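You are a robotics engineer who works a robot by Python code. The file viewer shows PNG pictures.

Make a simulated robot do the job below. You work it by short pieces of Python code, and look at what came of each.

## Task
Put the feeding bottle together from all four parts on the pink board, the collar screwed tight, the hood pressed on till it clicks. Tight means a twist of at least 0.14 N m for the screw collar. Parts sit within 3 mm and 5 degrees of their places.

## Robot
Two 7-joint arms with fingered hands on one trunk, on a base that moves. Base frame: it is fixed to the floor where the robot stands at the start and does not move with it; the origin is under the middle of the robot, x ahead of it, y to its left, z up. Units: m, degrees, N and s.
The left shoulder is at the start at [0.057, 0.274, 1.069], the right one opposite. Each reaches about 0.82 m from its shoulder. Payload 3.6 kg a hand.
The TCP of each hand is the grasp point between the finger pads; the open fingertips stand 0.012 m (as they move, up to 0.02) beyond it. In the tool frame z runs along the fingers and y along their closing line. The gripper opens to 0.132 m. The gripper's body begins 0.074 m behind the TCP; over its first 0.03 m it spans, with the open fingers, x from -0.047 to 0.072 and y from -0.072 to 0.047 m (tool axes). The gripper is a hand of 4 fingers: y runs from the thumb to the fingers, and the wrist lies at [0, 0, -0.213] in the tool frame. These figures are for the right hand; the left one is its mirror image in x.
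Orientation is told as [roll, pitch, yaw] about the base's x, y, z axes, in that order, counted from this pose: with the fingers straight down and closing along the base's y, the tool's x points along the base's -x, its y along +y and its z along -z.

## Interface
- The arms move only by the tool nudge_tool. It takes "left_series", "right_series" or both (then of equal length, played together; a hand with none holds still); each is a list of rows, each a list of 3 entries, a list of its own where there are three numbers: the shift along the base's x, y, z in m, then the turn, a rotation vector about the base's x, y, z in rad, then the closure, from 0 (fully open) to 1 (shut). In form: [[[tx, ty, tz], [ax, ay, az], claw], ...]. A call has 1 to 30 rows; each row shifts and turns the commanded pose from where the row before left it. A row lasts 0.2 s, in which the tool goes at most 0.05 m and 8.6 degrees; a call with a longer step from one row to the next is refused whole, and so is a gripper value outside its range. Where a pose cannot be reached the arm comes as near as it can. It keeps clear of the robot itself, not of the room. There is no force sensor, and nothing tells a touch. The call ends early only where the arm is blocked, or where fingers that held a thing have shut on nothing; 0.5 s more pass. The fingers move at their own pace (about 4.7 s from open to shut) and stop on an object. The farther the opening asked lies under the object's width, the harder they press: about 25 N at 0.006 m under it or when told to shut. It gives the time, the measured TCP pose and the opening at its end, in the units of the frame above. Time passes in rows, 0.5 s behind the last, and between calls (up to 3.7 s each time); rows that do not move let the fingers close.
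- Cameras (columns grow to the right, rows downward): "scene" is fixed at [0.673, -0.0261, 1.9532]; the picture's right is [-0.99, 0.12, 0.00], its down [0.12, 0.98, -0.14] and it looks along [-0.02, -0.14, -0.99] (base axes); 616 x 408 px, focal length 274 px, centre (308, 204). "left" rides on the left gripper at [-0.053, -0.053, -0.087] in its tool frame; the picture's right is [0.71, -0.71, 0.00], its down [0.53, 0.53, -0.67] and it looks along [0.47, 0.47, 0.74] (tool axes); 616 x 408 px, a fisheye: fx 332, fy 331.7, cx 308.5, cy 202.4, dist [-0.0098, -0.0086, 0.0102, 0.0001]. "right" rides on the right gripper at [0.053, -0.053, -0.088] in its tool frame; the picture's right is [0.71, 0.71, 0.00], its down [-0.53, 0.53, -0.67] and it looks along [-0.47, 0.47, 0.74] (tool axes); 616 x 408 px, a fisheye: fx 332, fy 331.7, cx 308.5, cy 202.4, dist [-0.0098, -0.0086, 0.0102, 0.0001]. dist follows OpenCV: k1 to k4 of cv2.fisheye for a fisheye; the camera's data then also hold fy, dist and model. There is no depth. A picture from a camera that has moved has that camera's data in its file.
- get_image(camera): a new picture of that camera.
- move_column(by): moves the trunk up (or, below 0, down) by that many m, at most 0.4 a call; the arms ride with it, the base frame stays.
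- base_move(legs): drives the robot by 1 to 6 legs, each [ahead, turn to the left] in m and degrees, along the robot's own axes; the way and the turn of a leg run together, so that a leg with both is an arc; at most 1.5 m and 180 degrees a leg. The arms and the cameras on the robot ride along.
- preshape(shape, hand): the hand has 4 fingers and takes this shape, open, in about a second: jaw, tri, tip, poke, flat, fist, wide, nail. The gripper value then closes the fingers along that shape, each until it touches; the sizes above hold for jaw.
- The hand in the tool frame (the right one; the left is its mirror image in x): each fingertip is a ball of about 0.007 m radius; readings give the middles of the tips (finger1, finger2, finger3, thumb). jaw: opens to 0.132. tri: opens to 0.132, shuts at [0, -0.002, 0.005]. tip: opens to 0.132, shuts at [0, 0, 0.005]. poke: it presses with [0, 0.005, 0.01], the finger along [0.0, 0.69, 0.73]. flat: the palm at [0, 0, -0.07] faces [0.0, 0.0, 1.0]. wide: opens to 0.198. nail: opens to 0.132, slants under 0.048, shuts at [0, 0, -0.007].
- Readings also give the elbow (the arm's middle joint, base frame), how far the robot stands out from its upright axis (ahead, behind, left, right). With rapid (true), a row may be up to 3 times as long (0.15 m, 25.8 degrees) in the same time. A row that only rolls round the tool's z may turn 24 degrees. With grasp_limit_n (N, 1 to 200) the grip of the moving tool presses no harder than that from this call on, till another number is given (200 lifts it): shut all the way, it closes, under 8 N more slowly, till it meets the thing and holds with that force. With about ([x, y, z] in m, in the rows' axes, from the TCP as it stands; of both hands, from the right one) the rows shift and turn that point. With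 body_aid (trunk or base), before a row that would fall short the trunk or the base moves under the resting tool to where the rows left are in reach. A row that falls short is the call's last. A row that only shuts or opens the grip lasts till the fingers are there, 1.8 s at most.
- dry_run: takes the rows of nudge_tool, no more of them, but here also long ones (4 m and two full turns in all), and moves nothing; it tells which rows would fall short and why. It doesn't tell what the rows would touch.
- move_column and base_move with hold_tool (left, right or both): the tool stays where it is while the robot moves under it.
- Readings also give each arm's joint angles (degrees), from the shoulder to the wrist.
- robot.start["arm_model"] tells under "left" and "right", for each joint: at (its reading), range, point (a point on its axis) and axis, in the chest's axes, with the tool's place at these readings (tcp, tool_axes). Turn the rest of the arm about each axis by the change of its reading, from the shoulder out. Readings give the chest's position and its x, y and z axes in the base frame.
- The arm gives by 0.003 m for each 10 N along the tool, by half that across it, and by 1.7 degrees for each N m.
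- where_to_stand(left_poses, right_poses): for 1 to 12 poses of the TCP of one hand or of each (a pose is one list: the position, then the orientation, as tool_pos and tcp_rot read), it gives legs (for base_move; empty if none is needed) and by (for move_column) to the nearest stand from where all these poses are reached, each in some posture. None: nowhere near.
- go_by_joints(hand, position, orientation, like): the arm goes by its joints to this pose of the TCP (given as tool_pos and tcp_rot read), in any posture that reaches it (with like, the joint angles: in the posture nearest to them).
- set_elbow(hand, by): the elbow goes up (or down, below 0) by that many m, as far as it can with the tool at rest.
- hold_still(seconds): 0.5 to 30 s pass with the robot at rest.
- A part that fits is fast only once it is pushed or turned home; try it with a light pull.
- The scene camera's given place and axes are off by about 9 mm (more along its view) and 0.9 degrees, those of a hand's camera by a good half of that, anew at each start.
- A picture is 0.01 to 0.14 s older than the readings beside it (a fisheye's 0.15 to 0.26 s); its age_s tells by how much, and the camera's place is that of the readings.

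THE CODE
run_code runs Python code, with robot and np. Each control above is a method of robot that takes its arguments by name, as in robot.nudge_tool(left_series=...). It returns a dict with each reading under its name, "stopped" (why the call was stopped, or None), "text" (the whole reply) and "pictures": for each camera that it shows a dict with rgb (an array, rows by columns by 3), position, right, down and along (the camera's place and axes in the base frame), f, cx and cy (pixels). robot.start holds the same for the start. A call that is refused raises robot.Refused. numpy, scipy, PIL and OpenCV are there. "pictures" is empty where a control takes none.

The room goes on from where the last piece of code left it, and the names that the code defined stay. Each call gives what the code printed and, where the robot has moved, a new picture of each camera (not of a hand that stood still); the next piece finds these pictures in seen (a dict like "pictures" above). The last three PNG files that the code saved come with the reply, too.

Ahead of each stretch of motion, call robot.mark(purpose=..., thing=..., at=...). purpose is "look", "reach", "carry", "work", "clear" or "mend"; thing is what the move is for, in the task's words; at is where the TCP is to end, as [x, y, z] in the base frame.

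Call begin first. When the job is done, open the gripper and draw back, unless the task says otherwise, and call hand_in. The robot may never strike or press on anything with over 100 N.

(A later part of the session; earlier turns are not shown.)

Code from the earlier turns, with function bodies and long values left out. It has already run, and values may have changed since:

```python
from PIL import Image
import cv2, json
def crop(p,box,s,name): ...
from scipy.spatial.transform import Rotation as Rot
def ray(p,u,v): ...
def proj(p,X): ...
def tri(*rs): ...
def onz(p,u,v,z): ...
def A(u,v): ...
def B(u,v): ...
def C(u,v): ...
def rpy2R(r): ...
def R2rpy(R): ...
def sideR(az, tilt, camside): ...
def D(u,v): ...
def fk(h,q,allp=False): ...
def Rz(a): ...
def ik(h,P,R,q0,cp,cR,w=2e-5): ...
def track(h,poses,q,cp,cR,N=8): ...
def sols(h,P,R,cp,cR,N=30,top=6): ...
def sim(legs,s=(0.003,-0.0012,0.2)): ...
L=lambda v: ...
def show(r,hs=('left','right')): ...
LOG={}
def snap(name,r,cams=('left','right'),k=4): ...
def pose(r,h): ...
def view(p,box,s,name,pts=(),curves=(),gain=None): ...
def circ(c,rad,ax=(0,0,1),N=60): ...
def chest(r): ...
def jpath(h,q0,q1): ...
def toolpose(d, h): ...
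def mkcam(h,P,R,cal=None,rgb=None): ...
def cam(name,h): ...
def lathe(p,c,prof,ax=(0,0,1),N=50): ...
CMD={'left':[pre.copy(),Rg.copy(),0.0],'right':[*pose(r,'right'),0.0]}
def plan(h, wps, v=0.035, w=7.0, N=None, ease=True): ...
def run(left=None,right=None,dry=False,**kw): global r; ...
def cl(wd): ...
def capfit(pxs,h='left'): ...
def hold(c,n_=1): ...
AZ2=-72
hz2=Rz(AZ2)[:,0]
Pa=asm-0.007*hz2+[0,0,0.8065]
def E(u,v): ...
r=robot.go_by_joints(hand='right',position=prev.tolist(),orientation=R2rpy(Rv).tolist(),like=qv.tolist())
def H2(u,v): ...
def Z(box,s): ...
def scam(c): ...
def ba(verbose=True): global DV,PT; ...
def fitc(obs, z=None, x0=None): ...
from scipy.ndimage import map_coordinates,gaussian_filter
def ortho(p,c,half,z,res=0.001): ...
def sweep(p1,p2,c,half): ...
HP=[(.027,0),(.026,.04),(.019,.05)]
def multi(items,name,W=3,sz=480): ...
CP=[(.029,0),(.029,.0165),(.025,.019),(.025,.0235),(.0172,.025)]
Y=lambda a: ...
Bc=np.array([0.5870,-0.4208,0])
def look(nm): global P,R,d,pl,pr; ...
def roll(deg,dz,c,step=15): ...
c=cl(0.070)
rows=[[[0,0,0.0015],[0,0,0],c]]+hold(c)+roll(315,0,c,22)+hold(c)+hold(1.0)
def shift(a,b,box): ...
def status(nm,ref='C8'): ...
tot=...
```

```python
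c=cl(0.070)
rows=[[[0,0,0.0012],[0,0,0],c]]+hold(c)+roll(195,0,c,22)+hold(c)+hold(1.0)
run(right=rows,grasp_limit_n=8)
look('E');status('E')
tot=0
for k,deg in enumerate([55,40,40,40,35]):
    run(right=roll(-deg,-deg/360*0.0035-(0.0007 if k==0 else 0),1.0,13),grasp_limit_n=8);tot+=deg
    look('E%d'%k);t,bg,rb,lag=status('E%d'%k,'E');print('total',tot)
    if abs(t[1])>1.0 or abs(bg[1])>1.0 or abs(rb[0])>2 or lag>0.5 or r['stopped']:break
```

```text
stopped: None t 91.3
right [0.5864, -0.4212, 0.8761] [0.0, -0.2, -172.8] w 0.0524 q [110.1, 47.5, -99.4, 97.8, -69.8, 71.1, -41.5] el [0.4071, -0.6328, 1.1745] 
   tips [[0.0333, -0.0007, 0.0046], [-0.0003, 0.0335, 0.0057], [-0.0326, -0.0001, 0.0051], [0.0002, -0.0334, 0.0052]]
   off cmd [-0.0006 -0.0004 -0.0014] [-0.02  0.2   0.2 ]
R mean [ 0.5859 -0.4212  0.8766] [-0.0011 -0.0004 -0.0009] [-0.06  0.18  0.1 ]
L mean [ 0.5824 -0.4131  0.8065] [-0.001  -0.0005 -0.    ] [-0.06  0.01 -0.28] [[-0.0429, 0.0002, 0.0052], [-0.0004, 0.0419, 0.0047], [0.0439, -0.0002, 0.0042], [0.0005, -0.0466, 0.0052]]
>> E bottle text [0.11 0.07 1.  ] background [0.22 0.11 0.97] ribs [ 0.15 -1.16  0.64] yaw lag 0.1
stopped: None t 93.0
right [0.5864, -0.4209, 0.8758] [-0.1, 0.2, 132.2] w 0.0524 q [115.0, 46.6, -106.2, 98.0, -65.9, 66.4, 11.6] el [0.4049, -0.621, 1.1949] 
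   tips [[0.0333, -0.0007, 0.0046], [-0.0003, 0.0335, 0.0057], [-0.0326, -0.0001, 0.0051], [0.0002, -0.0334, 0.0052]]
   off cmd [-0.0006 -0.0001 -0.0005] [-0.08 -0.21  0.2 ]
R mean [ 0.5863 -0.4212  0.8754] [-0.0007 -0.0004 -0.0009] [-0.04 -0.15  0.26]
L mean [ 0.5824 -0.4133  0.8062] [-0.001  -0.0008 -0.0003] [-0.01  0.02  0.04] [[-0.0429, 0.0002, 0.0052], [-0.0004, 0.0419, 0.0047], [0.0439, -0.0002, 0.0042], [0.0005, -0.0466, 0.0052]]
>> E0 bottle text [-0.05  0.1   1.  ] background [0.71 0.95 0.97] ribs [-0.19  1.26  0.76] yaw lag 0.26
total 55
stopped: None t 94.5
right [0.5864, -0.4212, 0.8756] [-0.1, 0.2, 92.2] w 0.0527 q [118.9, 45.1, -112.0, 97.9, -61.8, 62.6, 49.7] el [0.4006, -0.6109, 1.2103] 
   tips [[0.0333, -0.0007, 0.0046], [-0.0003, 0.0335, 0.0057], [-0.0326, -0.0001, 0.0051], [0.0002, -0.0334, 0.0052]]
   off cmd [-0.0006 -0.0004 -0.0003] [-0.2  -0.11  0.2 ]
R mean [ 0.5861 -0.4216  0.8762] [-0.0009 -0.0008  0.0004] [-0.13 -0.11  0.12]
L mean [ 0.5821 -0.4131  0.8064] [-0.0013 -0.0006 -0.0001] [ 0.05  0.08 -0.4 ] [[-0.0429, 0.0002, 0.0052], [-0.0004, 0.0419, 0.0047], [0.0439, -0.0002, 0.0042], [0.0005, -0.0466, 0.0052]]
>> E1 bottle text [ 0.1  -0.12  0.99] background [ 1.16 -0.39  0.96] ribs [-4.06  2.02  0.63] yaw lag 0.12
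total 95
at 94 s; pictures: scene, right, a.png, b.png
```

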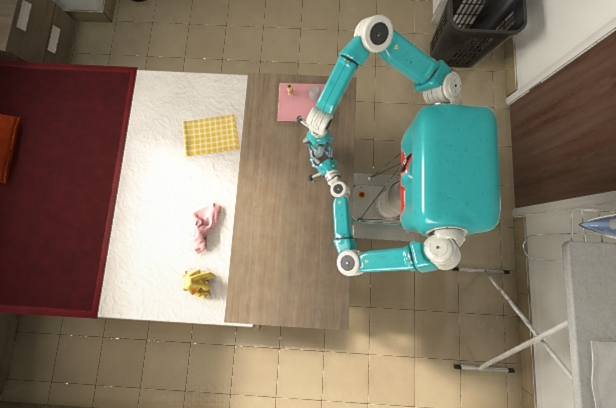

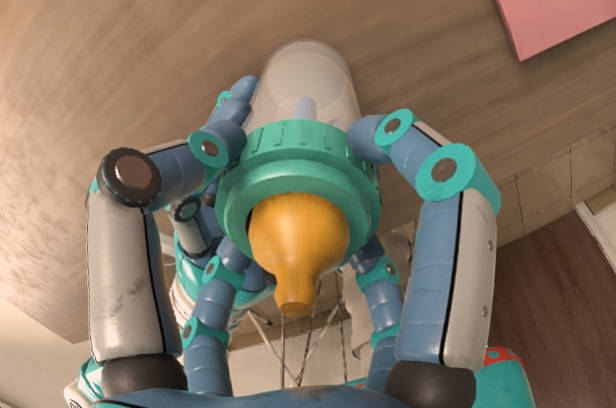

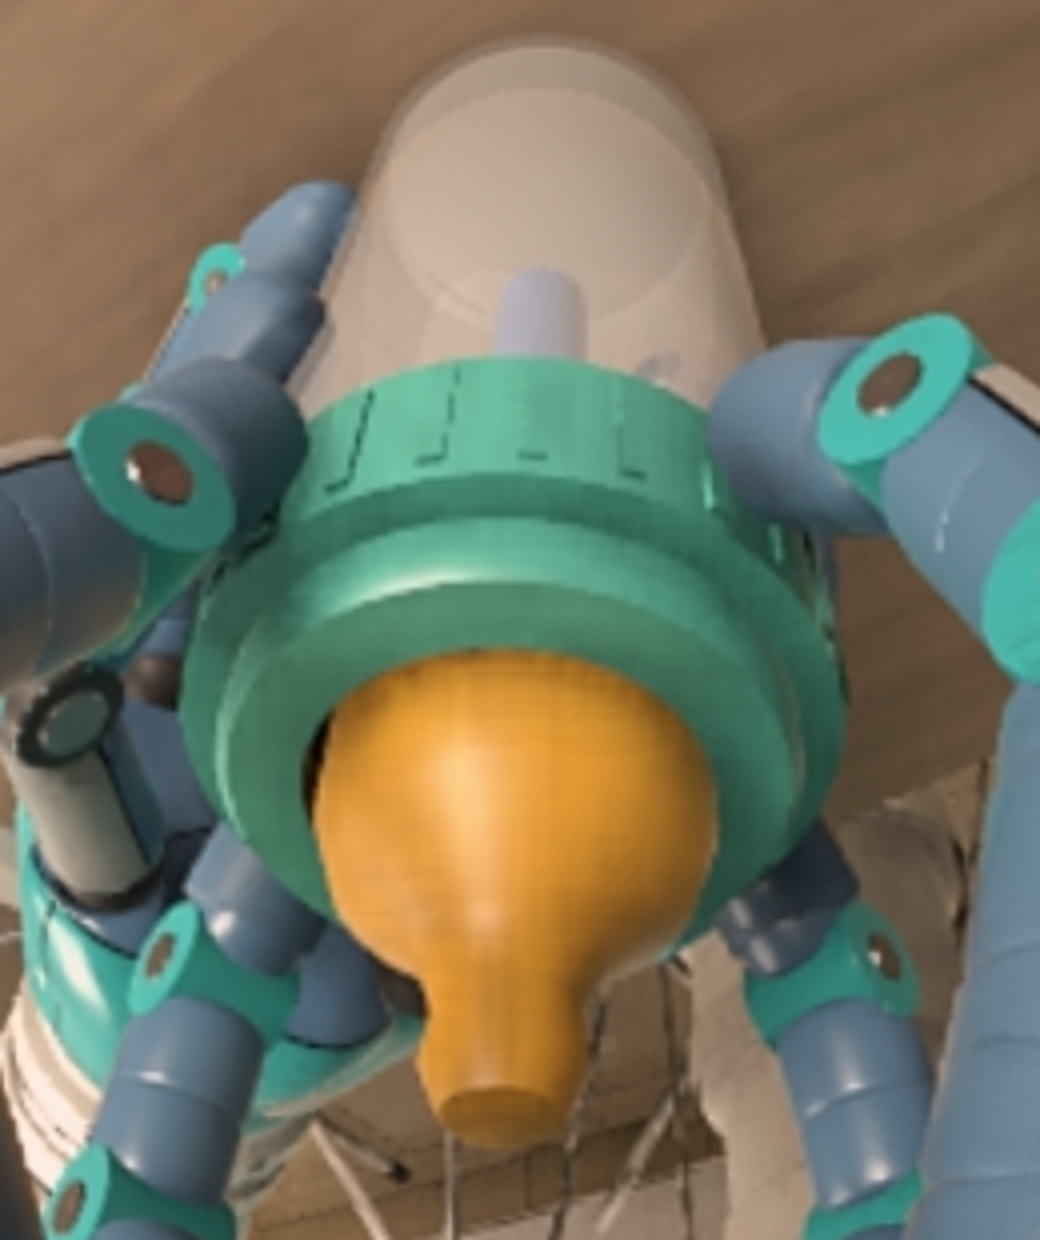

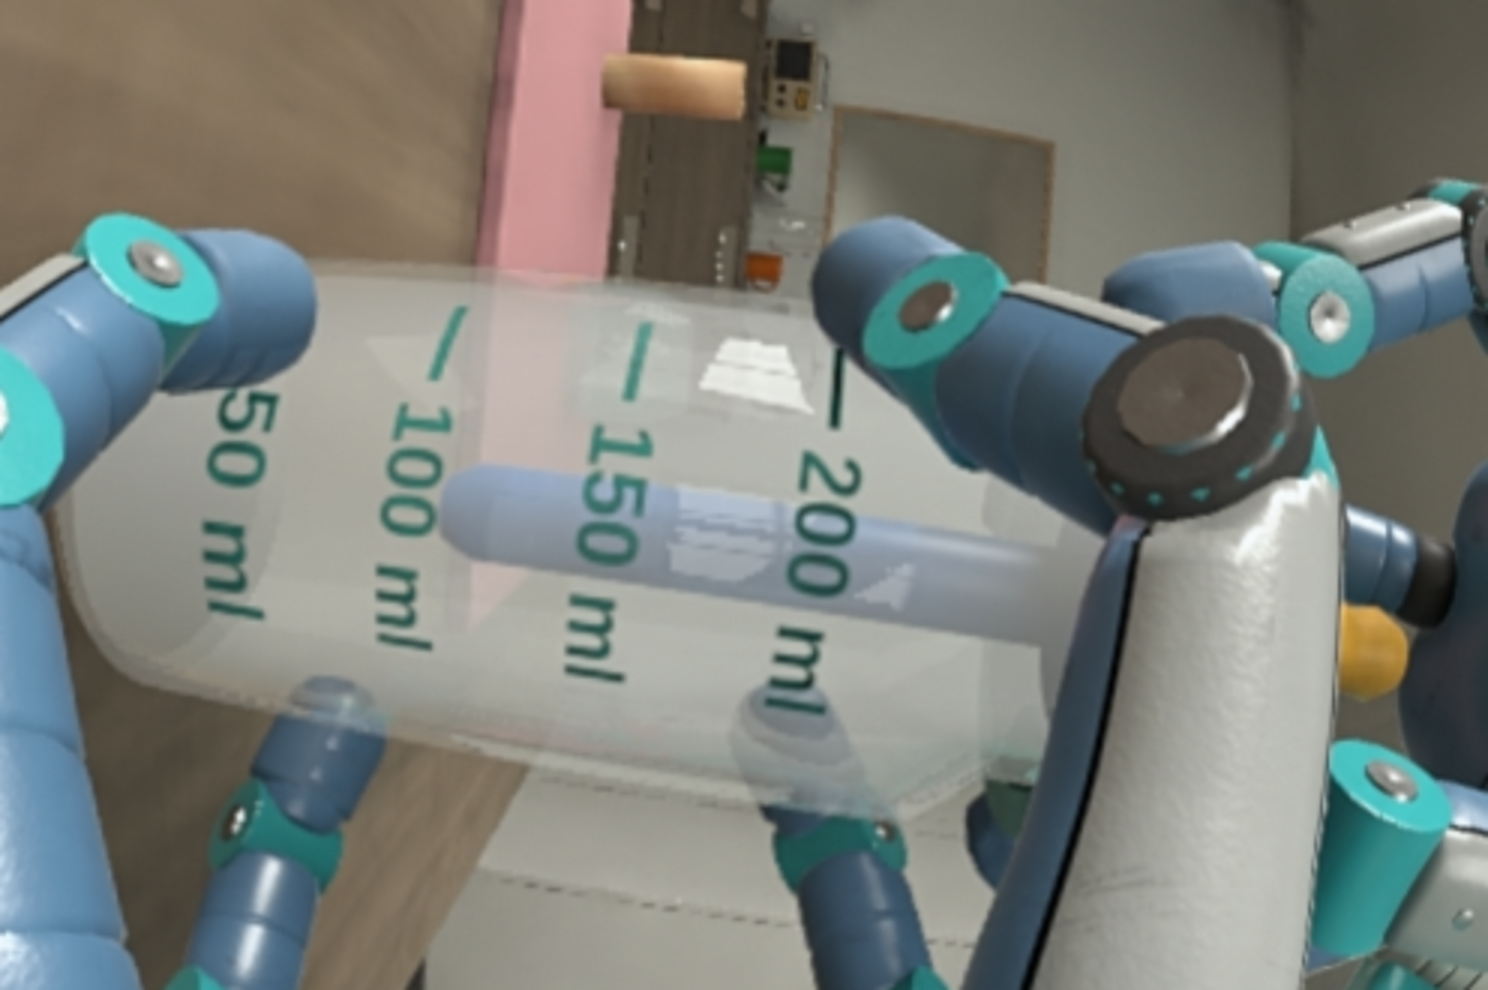

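```python
run(right=hold(1.0)+roll(-20,-0.0001,1.0,4),grasp_limit_n=16)
look('F0');status('F0','E');status('F0','E1')
def strip(names,name='c.png'):
    o=np.vstack([LOG[k]['right']['rgb'][112:160,240:360] for k in names]);Image.fromarray(o).resize((o.shape[1]*6,o.shape[0]*6),Image.BICUBIC).save(name)
strip(['E','E0','E1','F0'])
```

```text
stopped: None t 96.3
right [0.5859, -0.4208, 0.8758] [-0.3, 0.2, 73.7] w 0.0523 q [120.6, 44.5, -114.4, 97.9, -60.0, 60.9, 67.1] el [0.4036, -0.6033, 1.222] 
   tips [[0.032, 0.0, 0.0043], [-0.0003, 0.0336, 0.0055], [-0.0315, 0.0004, 0.0046], [-0.0002, -0.0325, 0.0047]]
   off cmd [-0.0011  0.      0.    ] [-0.28 -0.23  1.7 ]
R mean [ 0.5858 -0.4213  0.876 ] [-0.0012 -0.0005  0.0002] [-0.18 -0.24  1.77]
L mean [ 0.5815 -0.4121  0.8074] [-0.0018  0.0005  0.0009] [ 0.49  0.11 -1.78] [[-0.041, -0.0005, 0.0049], [-0.0002, 0.0394, 0.005], [0.0432, -0.0004, 0.0037], [0.0005, -0.0466, 0.0052]]
>> F0 bottle text [ 0.33 -3.28  0.28] background [ 3.61 -7.17  0.93] ribs [0.82 8.   0.45] yaw lag 1.77
>> F0 bottle text [ 0.14 -3.13  0.29] background [ 2.42 -6.8   0.92] ribs [5.74 5.89 0.56] yaw lag 1.77
at 96 s; pictures: scene, right, a.png, b.png, c.png
```

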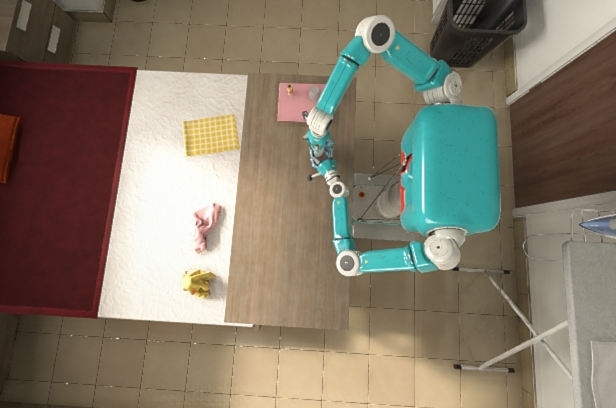

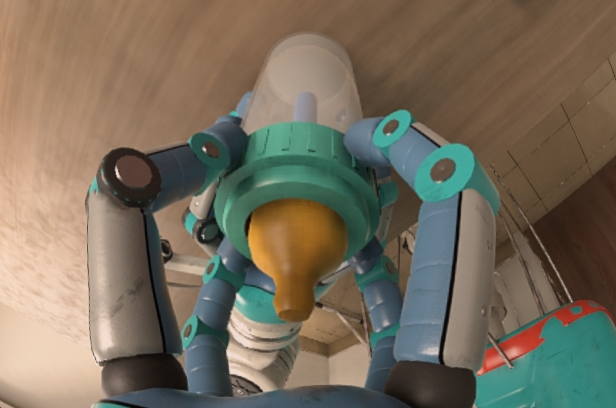

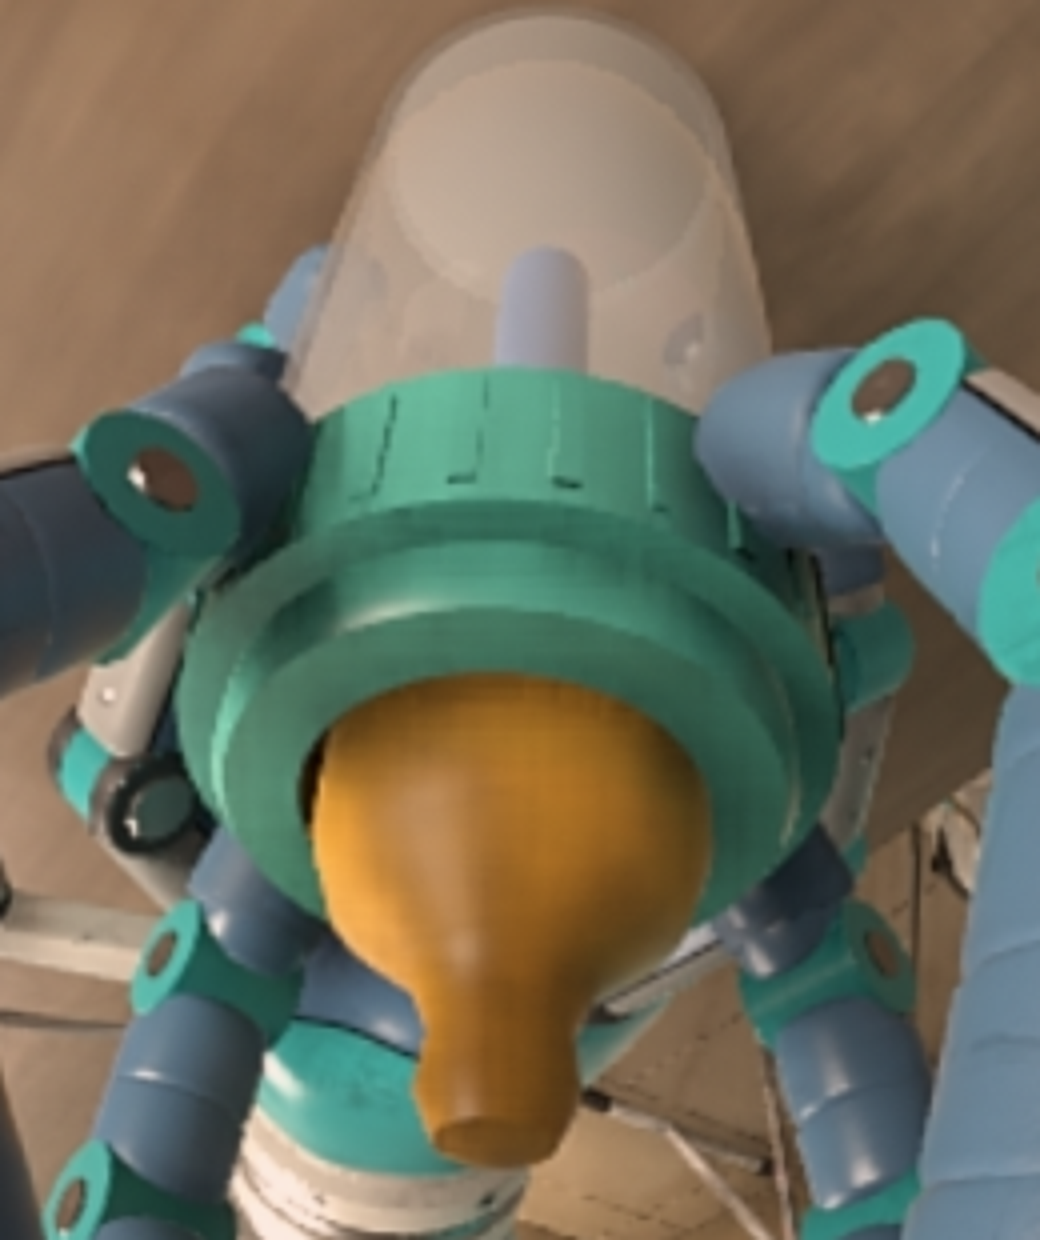

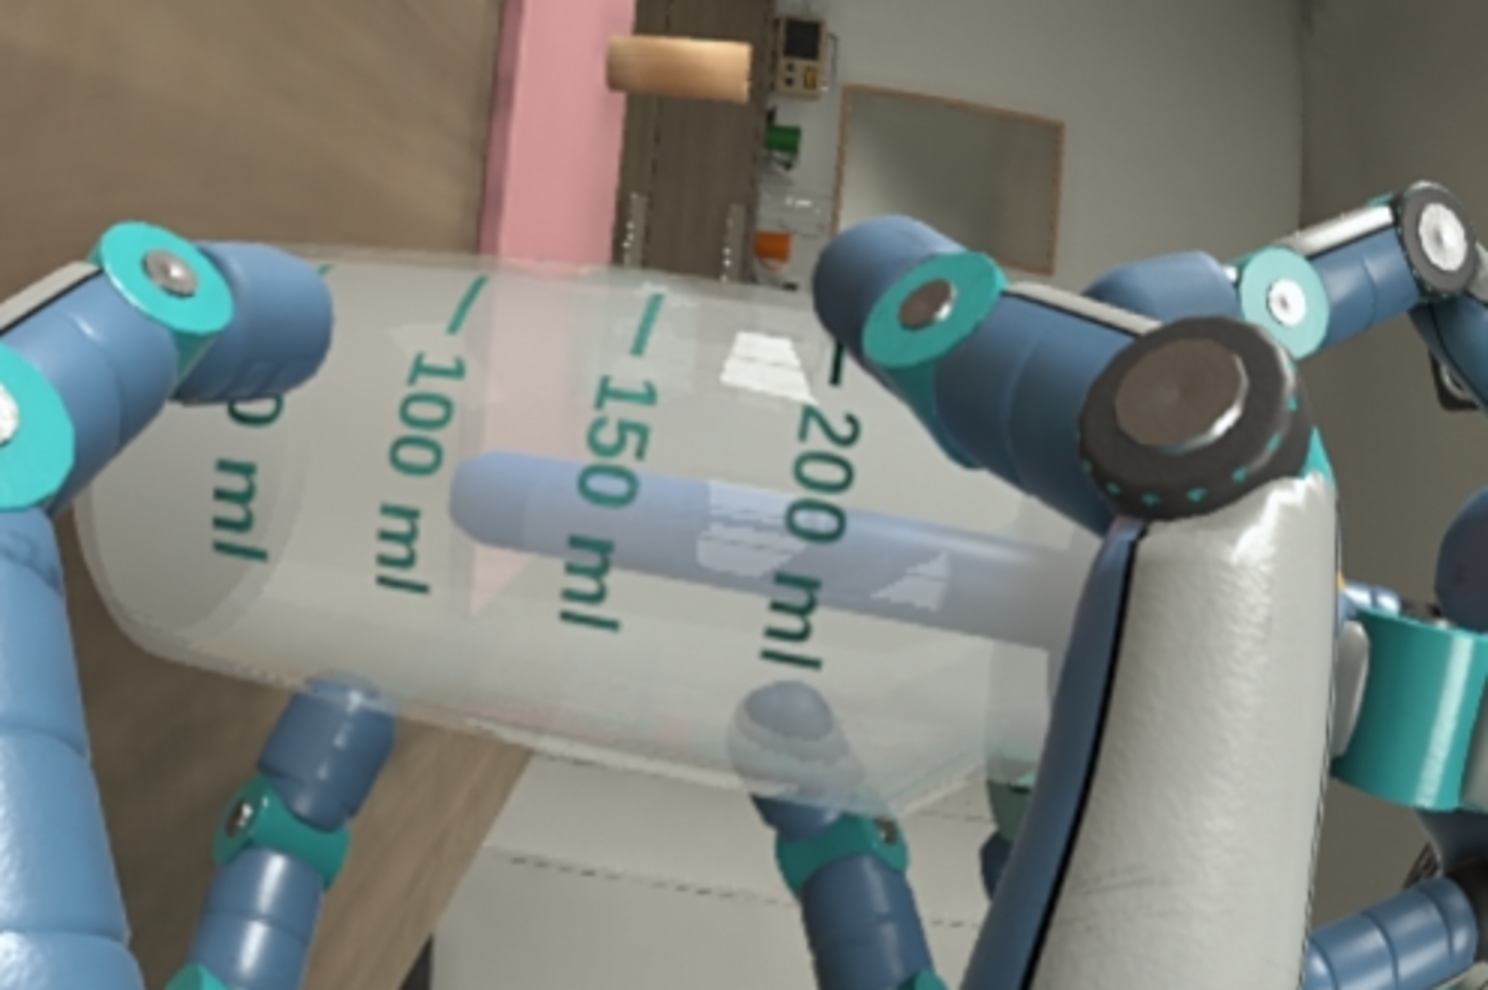

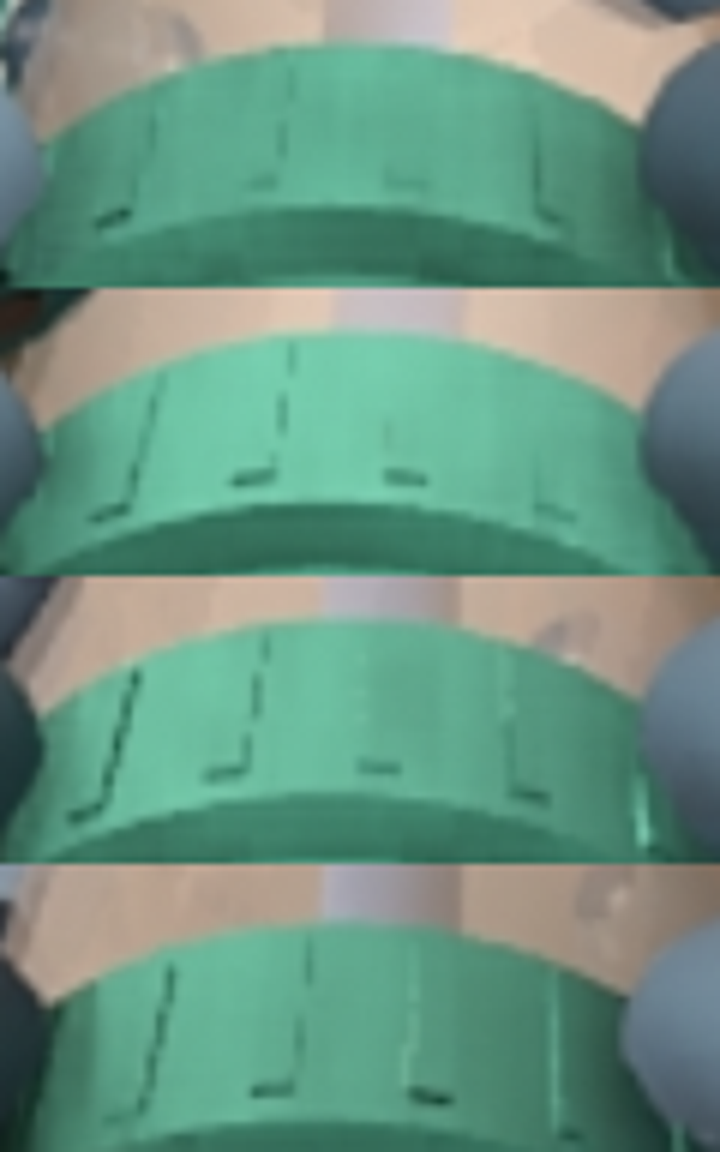

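```python
hb=np.array([0.5627,-0.6985,0.7578]);c=cl(0.074)
robot.mark(purpose='clear',thing='screw collar',at=(Bc+[0,0,0.94]).tolist())
run(right=[[[0,0,0],[0,0,float(np.radians(1.5))],c]]+hold(c))
robot.mark(purpose='reach',thing='hood',at=[hb[0],hb[1],0.788])
G=np.array([hb[0]+.0005,hb[1],0.835])
rows=plan('right',[(Bc+[0,0,0.932],None,c,0.015),(Bc+[-0.002,-0.025,0.948],None,c,0.025),(Bc+[-0.01,-0.11,0.94],None,c),(G+[0.002,0.02,0.035],None,c),(G,None,c,0.02)],v=0.036)
run(right=rows)
d=snap('H1',r);pr=cam('H1','right');pl=cam('H1','left');show(r,['left'])
view(pr,(190,50,430,250),5,'a.png',curves=lathe(pr,hb,HP))
bb=np.array([0.586,-0.4212,0.756]);BP=[(.028,0),(.028,.093),(.0225,.101),(.005,.161)]
view(pl,(120,0,616,330),3,'b.png',curves=lathe(pl,bb,BP))
```

```text
stopped: None t 97.2
right [0.5856, -0.4212, 0.8746] [0.2, 0.0, 73.7] w 0.0618 q [120.3, 44.6, -114.2, 97.7, -59.6, 61.2, 66.8] el [0.4006, -0.6051, 1.2164] 
   tips [[0.0368, 0.0, 0.0043], [-0.0006, 0.0369, 0.0053], [-0.0379, 0.0, 0.0049], [-0.0001, -0.0387, 0.0053]]
   off cmd [-0.0014 -0.0004 -0.0012] [0.06 0.19 0.2 ]
stopped: None t 100.6
right [0.5634, -0.6996, 0.8329] [0.2, -0.1, 73.5] w 0.0737 q [108.7, 74.3, -121.3, 90.8, -65.5, 62.7, 30.9] el [0.3023, -0.7404, 1.173] 
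   tips [[0.0427, 0.0005, 0.0047], [-0.0001, 0.0428, 0.0054], [-0.0439, -0.0007, 0.0052], [-0.0002, -0.0431, 0.0045]]
   off cmd [ 0.0002 -0.0011 -0.0021] [0.15 0.16 0.  ]
stopped: None t 100.6
left [0.5848, -0.4123, 0.8079] [-73.0, 43.9, 30.3] w 0.073 q [59.2, 25.2, -74.8, 99.5, -10.6, -24.3, -63.0] el [0.5151, 0.0746, 0.8909] 
   tips [[-0.041, -0.0005, 0.0049], [-0.0001, 0.04, 0.0061], [0.0432, -0.0004, 0.0037], [0.0005, -0.0466, 0.0052]]
at 101 s; pictures: scene, right, a.png, b.png
```

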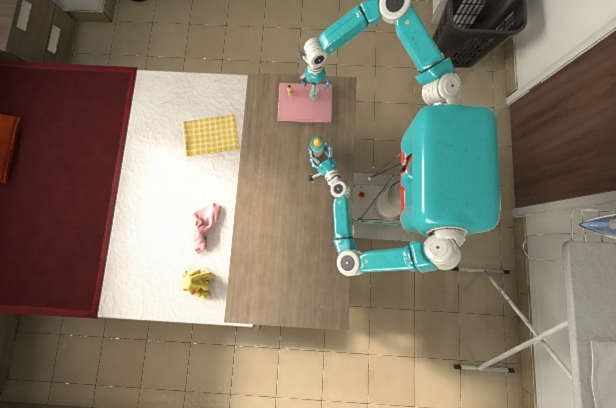

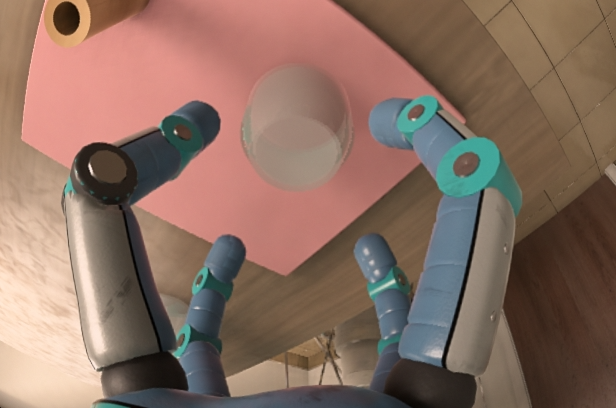

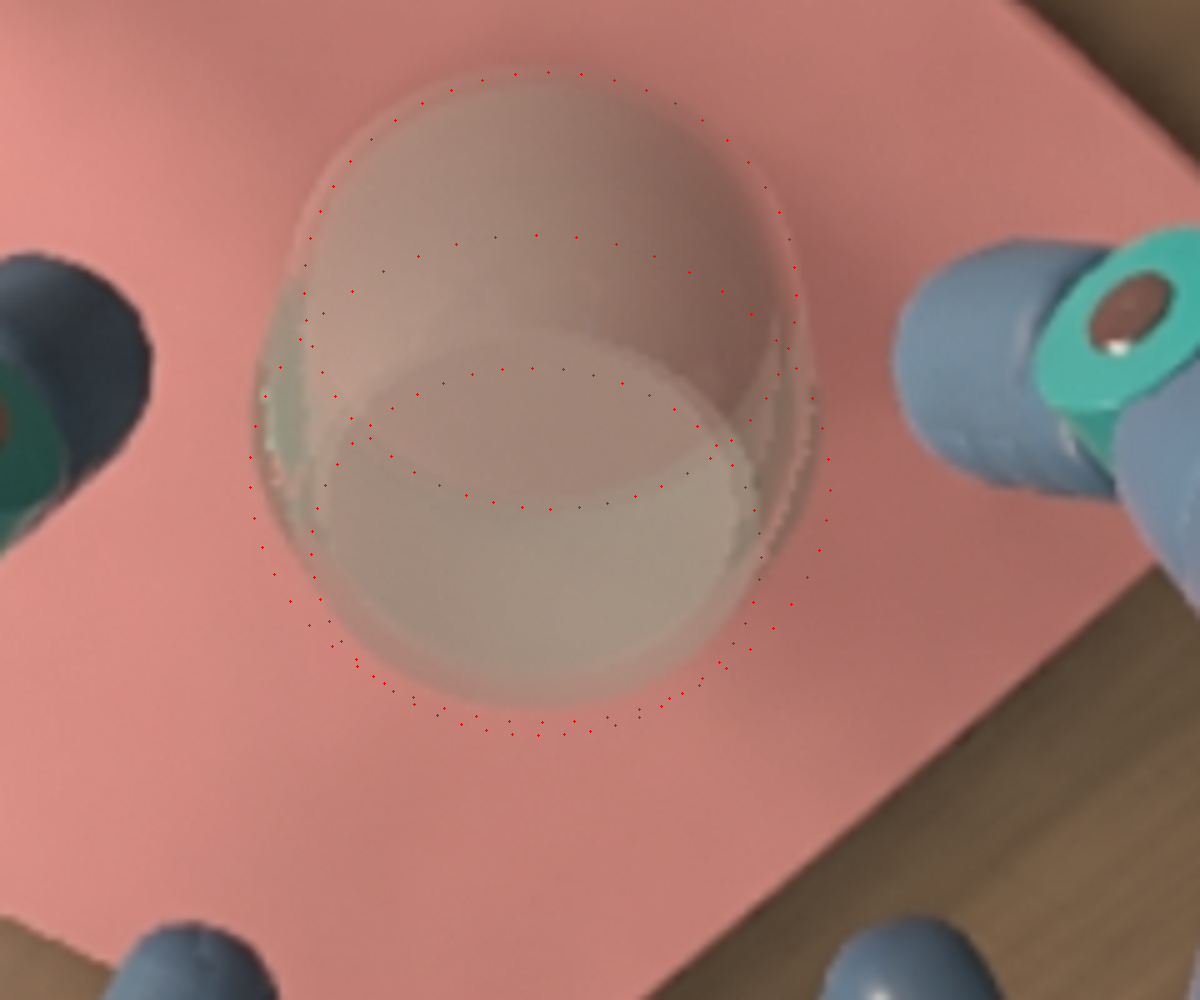

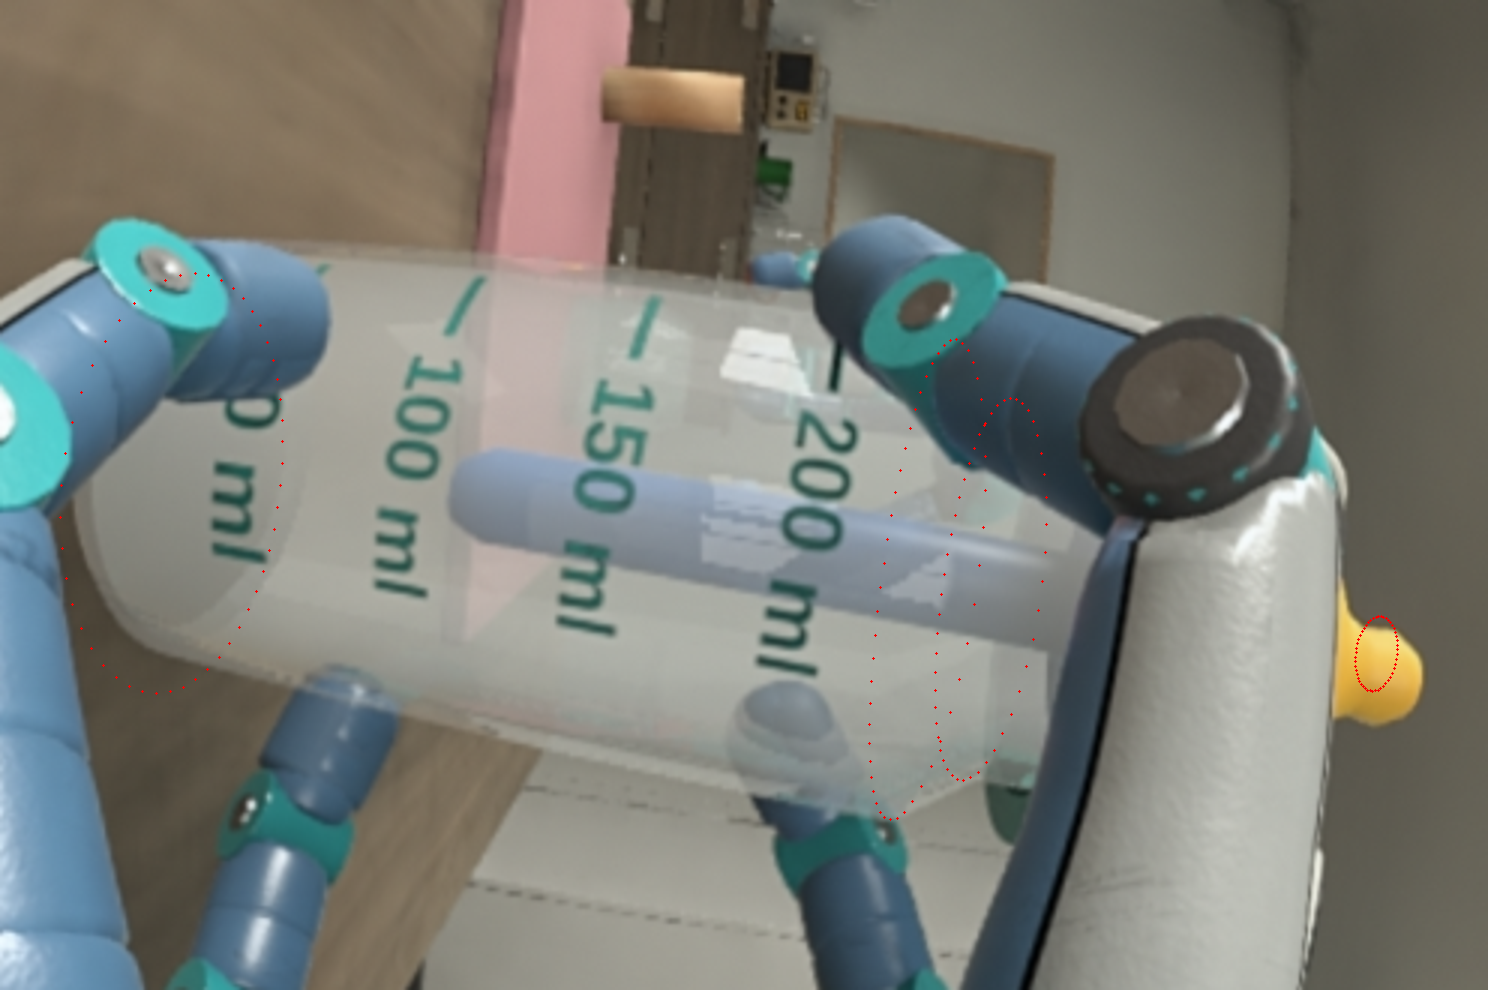

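```python
Pa2=Pa+0.011*hz2;Ra2=sideR(AZ2,9,1);c=cl(0.094)
robot.mark(purpose='mend',thing='feeding bottle',at=Pa2.tolist())
rows=hold(c)+plan('left',[(Pa2,Ra2,c)],N=3)
for x in rows:x[2]=c
run(left=rows+hold(1.0))
d=snap('M1',r);pl=cam('M1','left')
bb=np.array([0.586,-0.4212,0.756])+0.005*hz2
view(pl,(80,0,616,350),3,'b.png',curves=lathe(pl,bb,BP))
```

```text
stopped: None t 104.0
left [0.5869, -0.4223, 0.8063] [-76.8, 44.3, 27.4] w 0.0751 q [56.2, 22.3, -72.2, 96.2, -15.0, -21.2, -63.1] el [0.5066, 0.067, 0.8717] 
   tips [[-0.0451, -0.0004, 0.0053], [0.0002, 0.0419, 0.0055], [0.0428, 0.0002, 0.0046], [0.0005, -0.0466, 0.0052]]
   off cmd [ 0.0001  0.0007 -0.0002] [0.37 0.19 0.11]
at 104 s; pictures: scene, left, b.png
```

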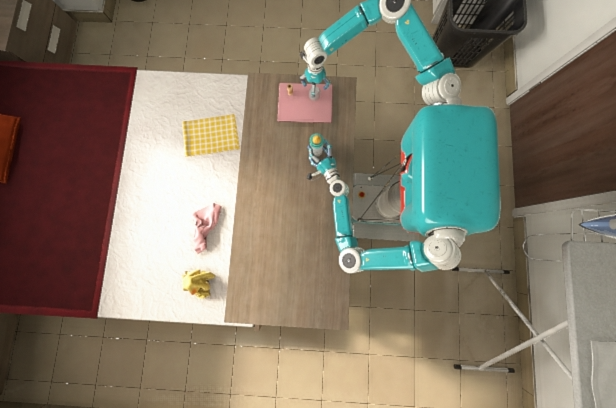

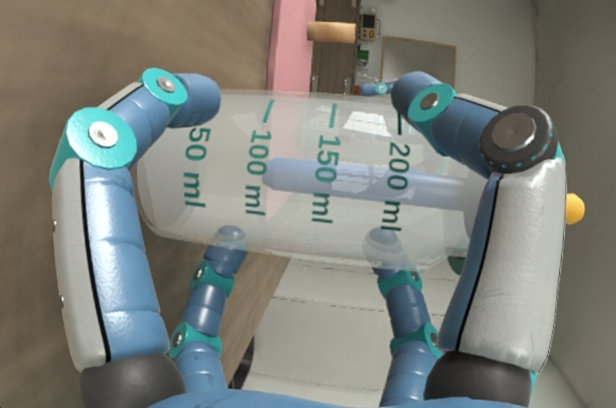

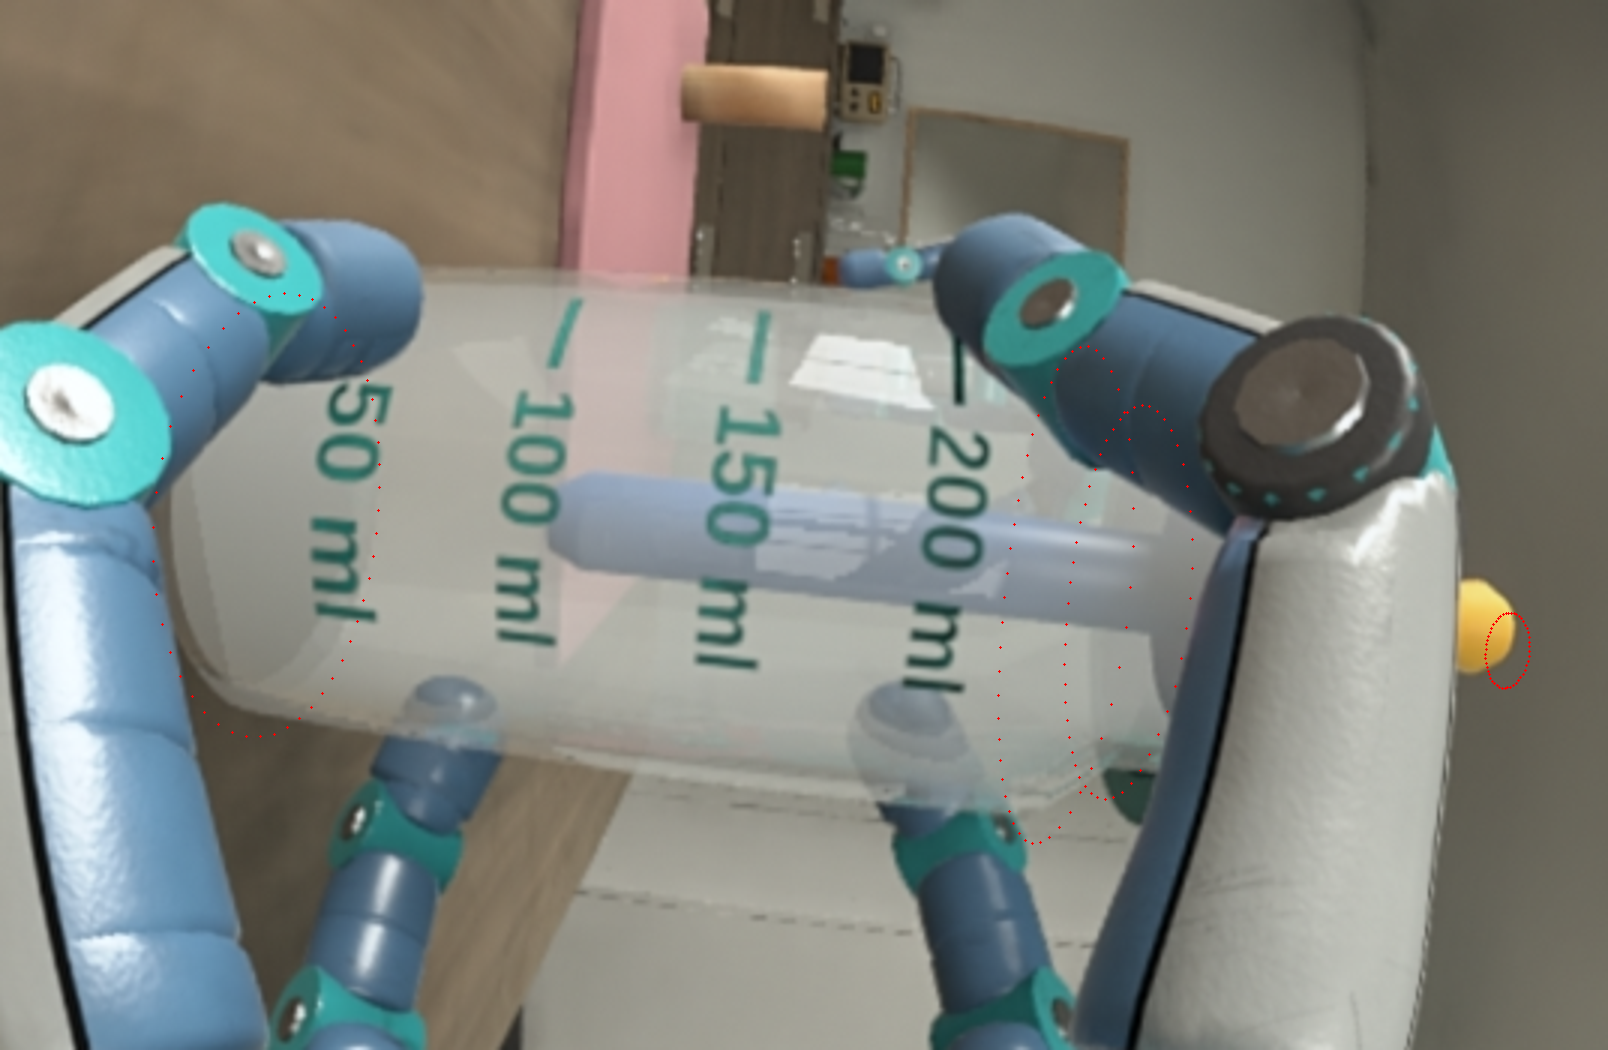

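```python
robot.mark(purpose='reach',thing='hood',at=[0.5638,-0.6987,0.781])
rows=plan('right',[([0.5638,-0.6987,0.792],None,cl(0.070),0.012),([0.5638,-0.6987,0.7815],None,cl(0.065),0.006)])+hold(1.0)
run(right=rows,grasp_limit_n=22)
d=snap('H2',r);pr=cam('H2','right');P,R=toolpose(d,'right');print(P)
HP=[(.0275,0),(.0265,.03),(.019,.048)]
view(pr,(170,70,430,330),4,'a.png',curves=lathe(pr,[P[0],P[1],0.7578],HP))
```

```text
stopped: None t 107.0
right [0.5622, -0.6988, 0.7824] [0.2, -0.1, 73.6] w 0.049 q [102.3, 71.4, -121.5, 89.6, -67.6, 56.4, 31.8] el [0.3188, -0.7383, 1.1479] 
   tips [[0.0316, -0.0005, 0.0053], [-0.0001, 0.0307, 0.0054], [-0.0304, -0.0003, 0.0047], [-0.0008, -0.0302, 0.0058]]
   off cmd [-0.0016 -0.0001  0.0009] [0.15 0.16 0.1 ]
[ 0.5622 -0.6992  0.783 ]
at 107 s; pictures: scene, right, a.png
```

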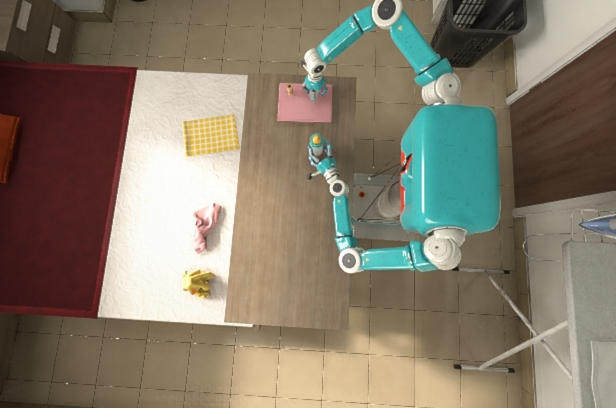

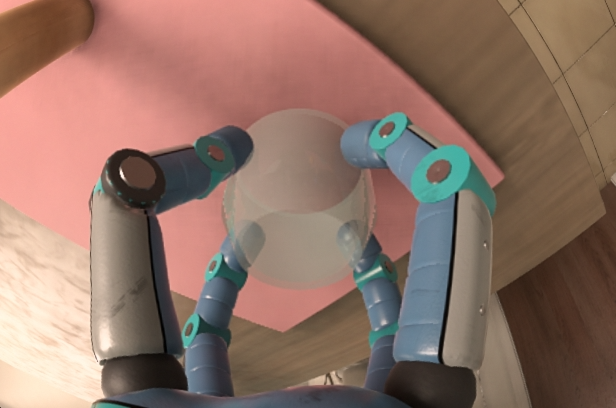

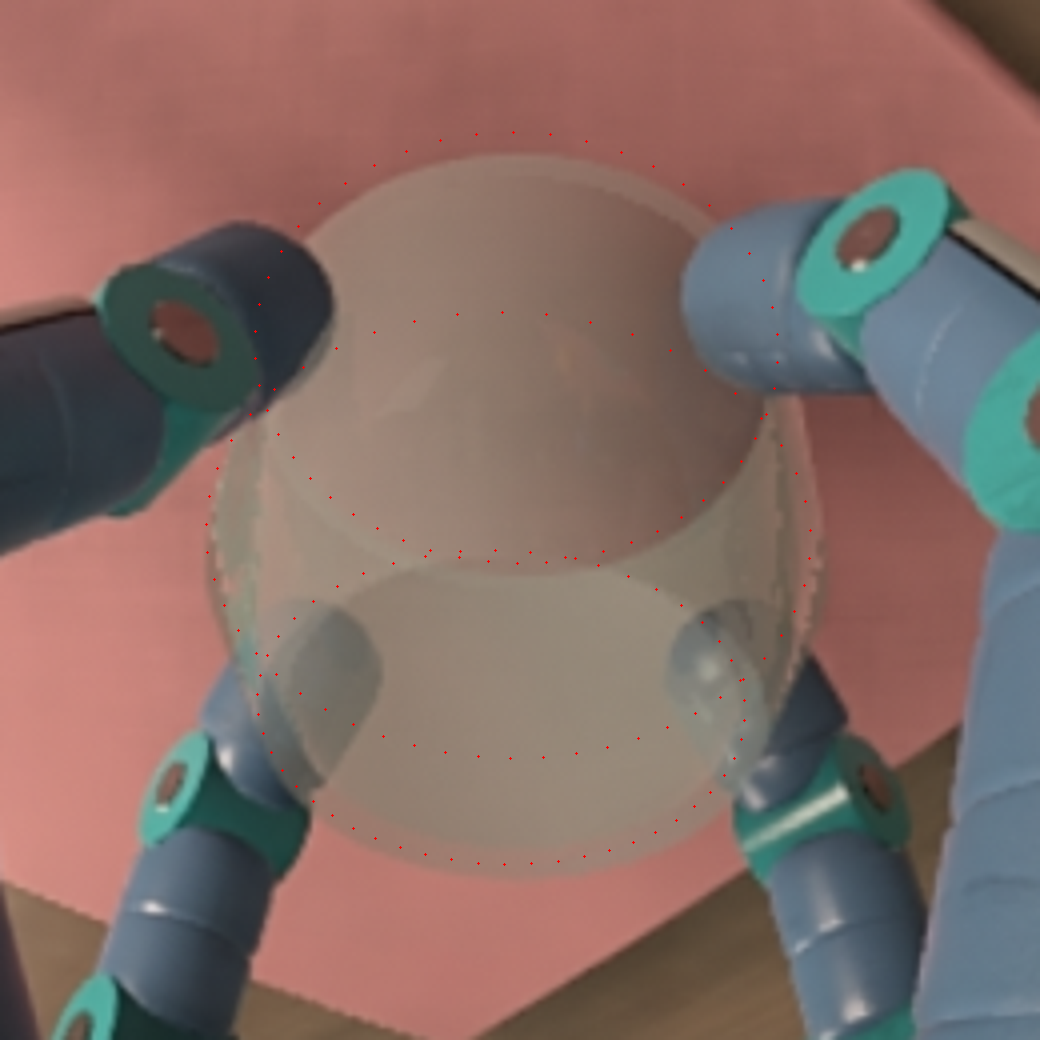

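```python
Bh=np.array([0.5895,-0.4295,0])
robot.mark(purpose='carry',thing='hood',at=(Bh+[0,0,0.903]).tolist())
P=CMD['right'][0]
rows=plan('right',[(P+[0,0,0.028],None,1.0,0.015),(P+[0.005,0.055,0.105],None,1.0),(Bh+[-0.006,-0.06,0.96],None,1.0),(Bh+[0,0,0.956],None,1.0,0.022)],v=0.036)
run(right=rows)
d=snap('H3',r);pr=cam('H3','right');pl=cam('H3','left');P,R=toolpose(d,'right');print(P)
cc=np.array([0.5888,-0.4298,0.8615])
view(pr,(190,40,410,230),6,'a.png',curves=lathe(pr,cc,CP))
view(pl,(400,60,616,330),4,'b.png',curves=lathe(pl,P-[0,0,0.024],HP[:1])+lathe(pl,cc,[(.005,.056)]))
```

```text
stopped: None t 110.1
right [0.5879, -0.4295, 0.9566] [0.2, -0.1, 73.5] w 0.049 q [126.9, 48.5, -111.4, 94.3, -53.1, 70.9, 61.9] el [0.3758, -0.611, 1.2503] 
   tips [[0.0316, -0.0005, 0.0053], [-0.0001, 0.0307, 0.0054], [-0.0304, -0.0003, 0.0047], [-0.0008, -0.0302, 0.0058]]
   off cmd [-0.0016  0.      0.0006] [0.15 0.16 0.  ]
[ 0.5875 -0.43    0.9563]
at 110 s; pictures: scene, right, a.png, b.png
```

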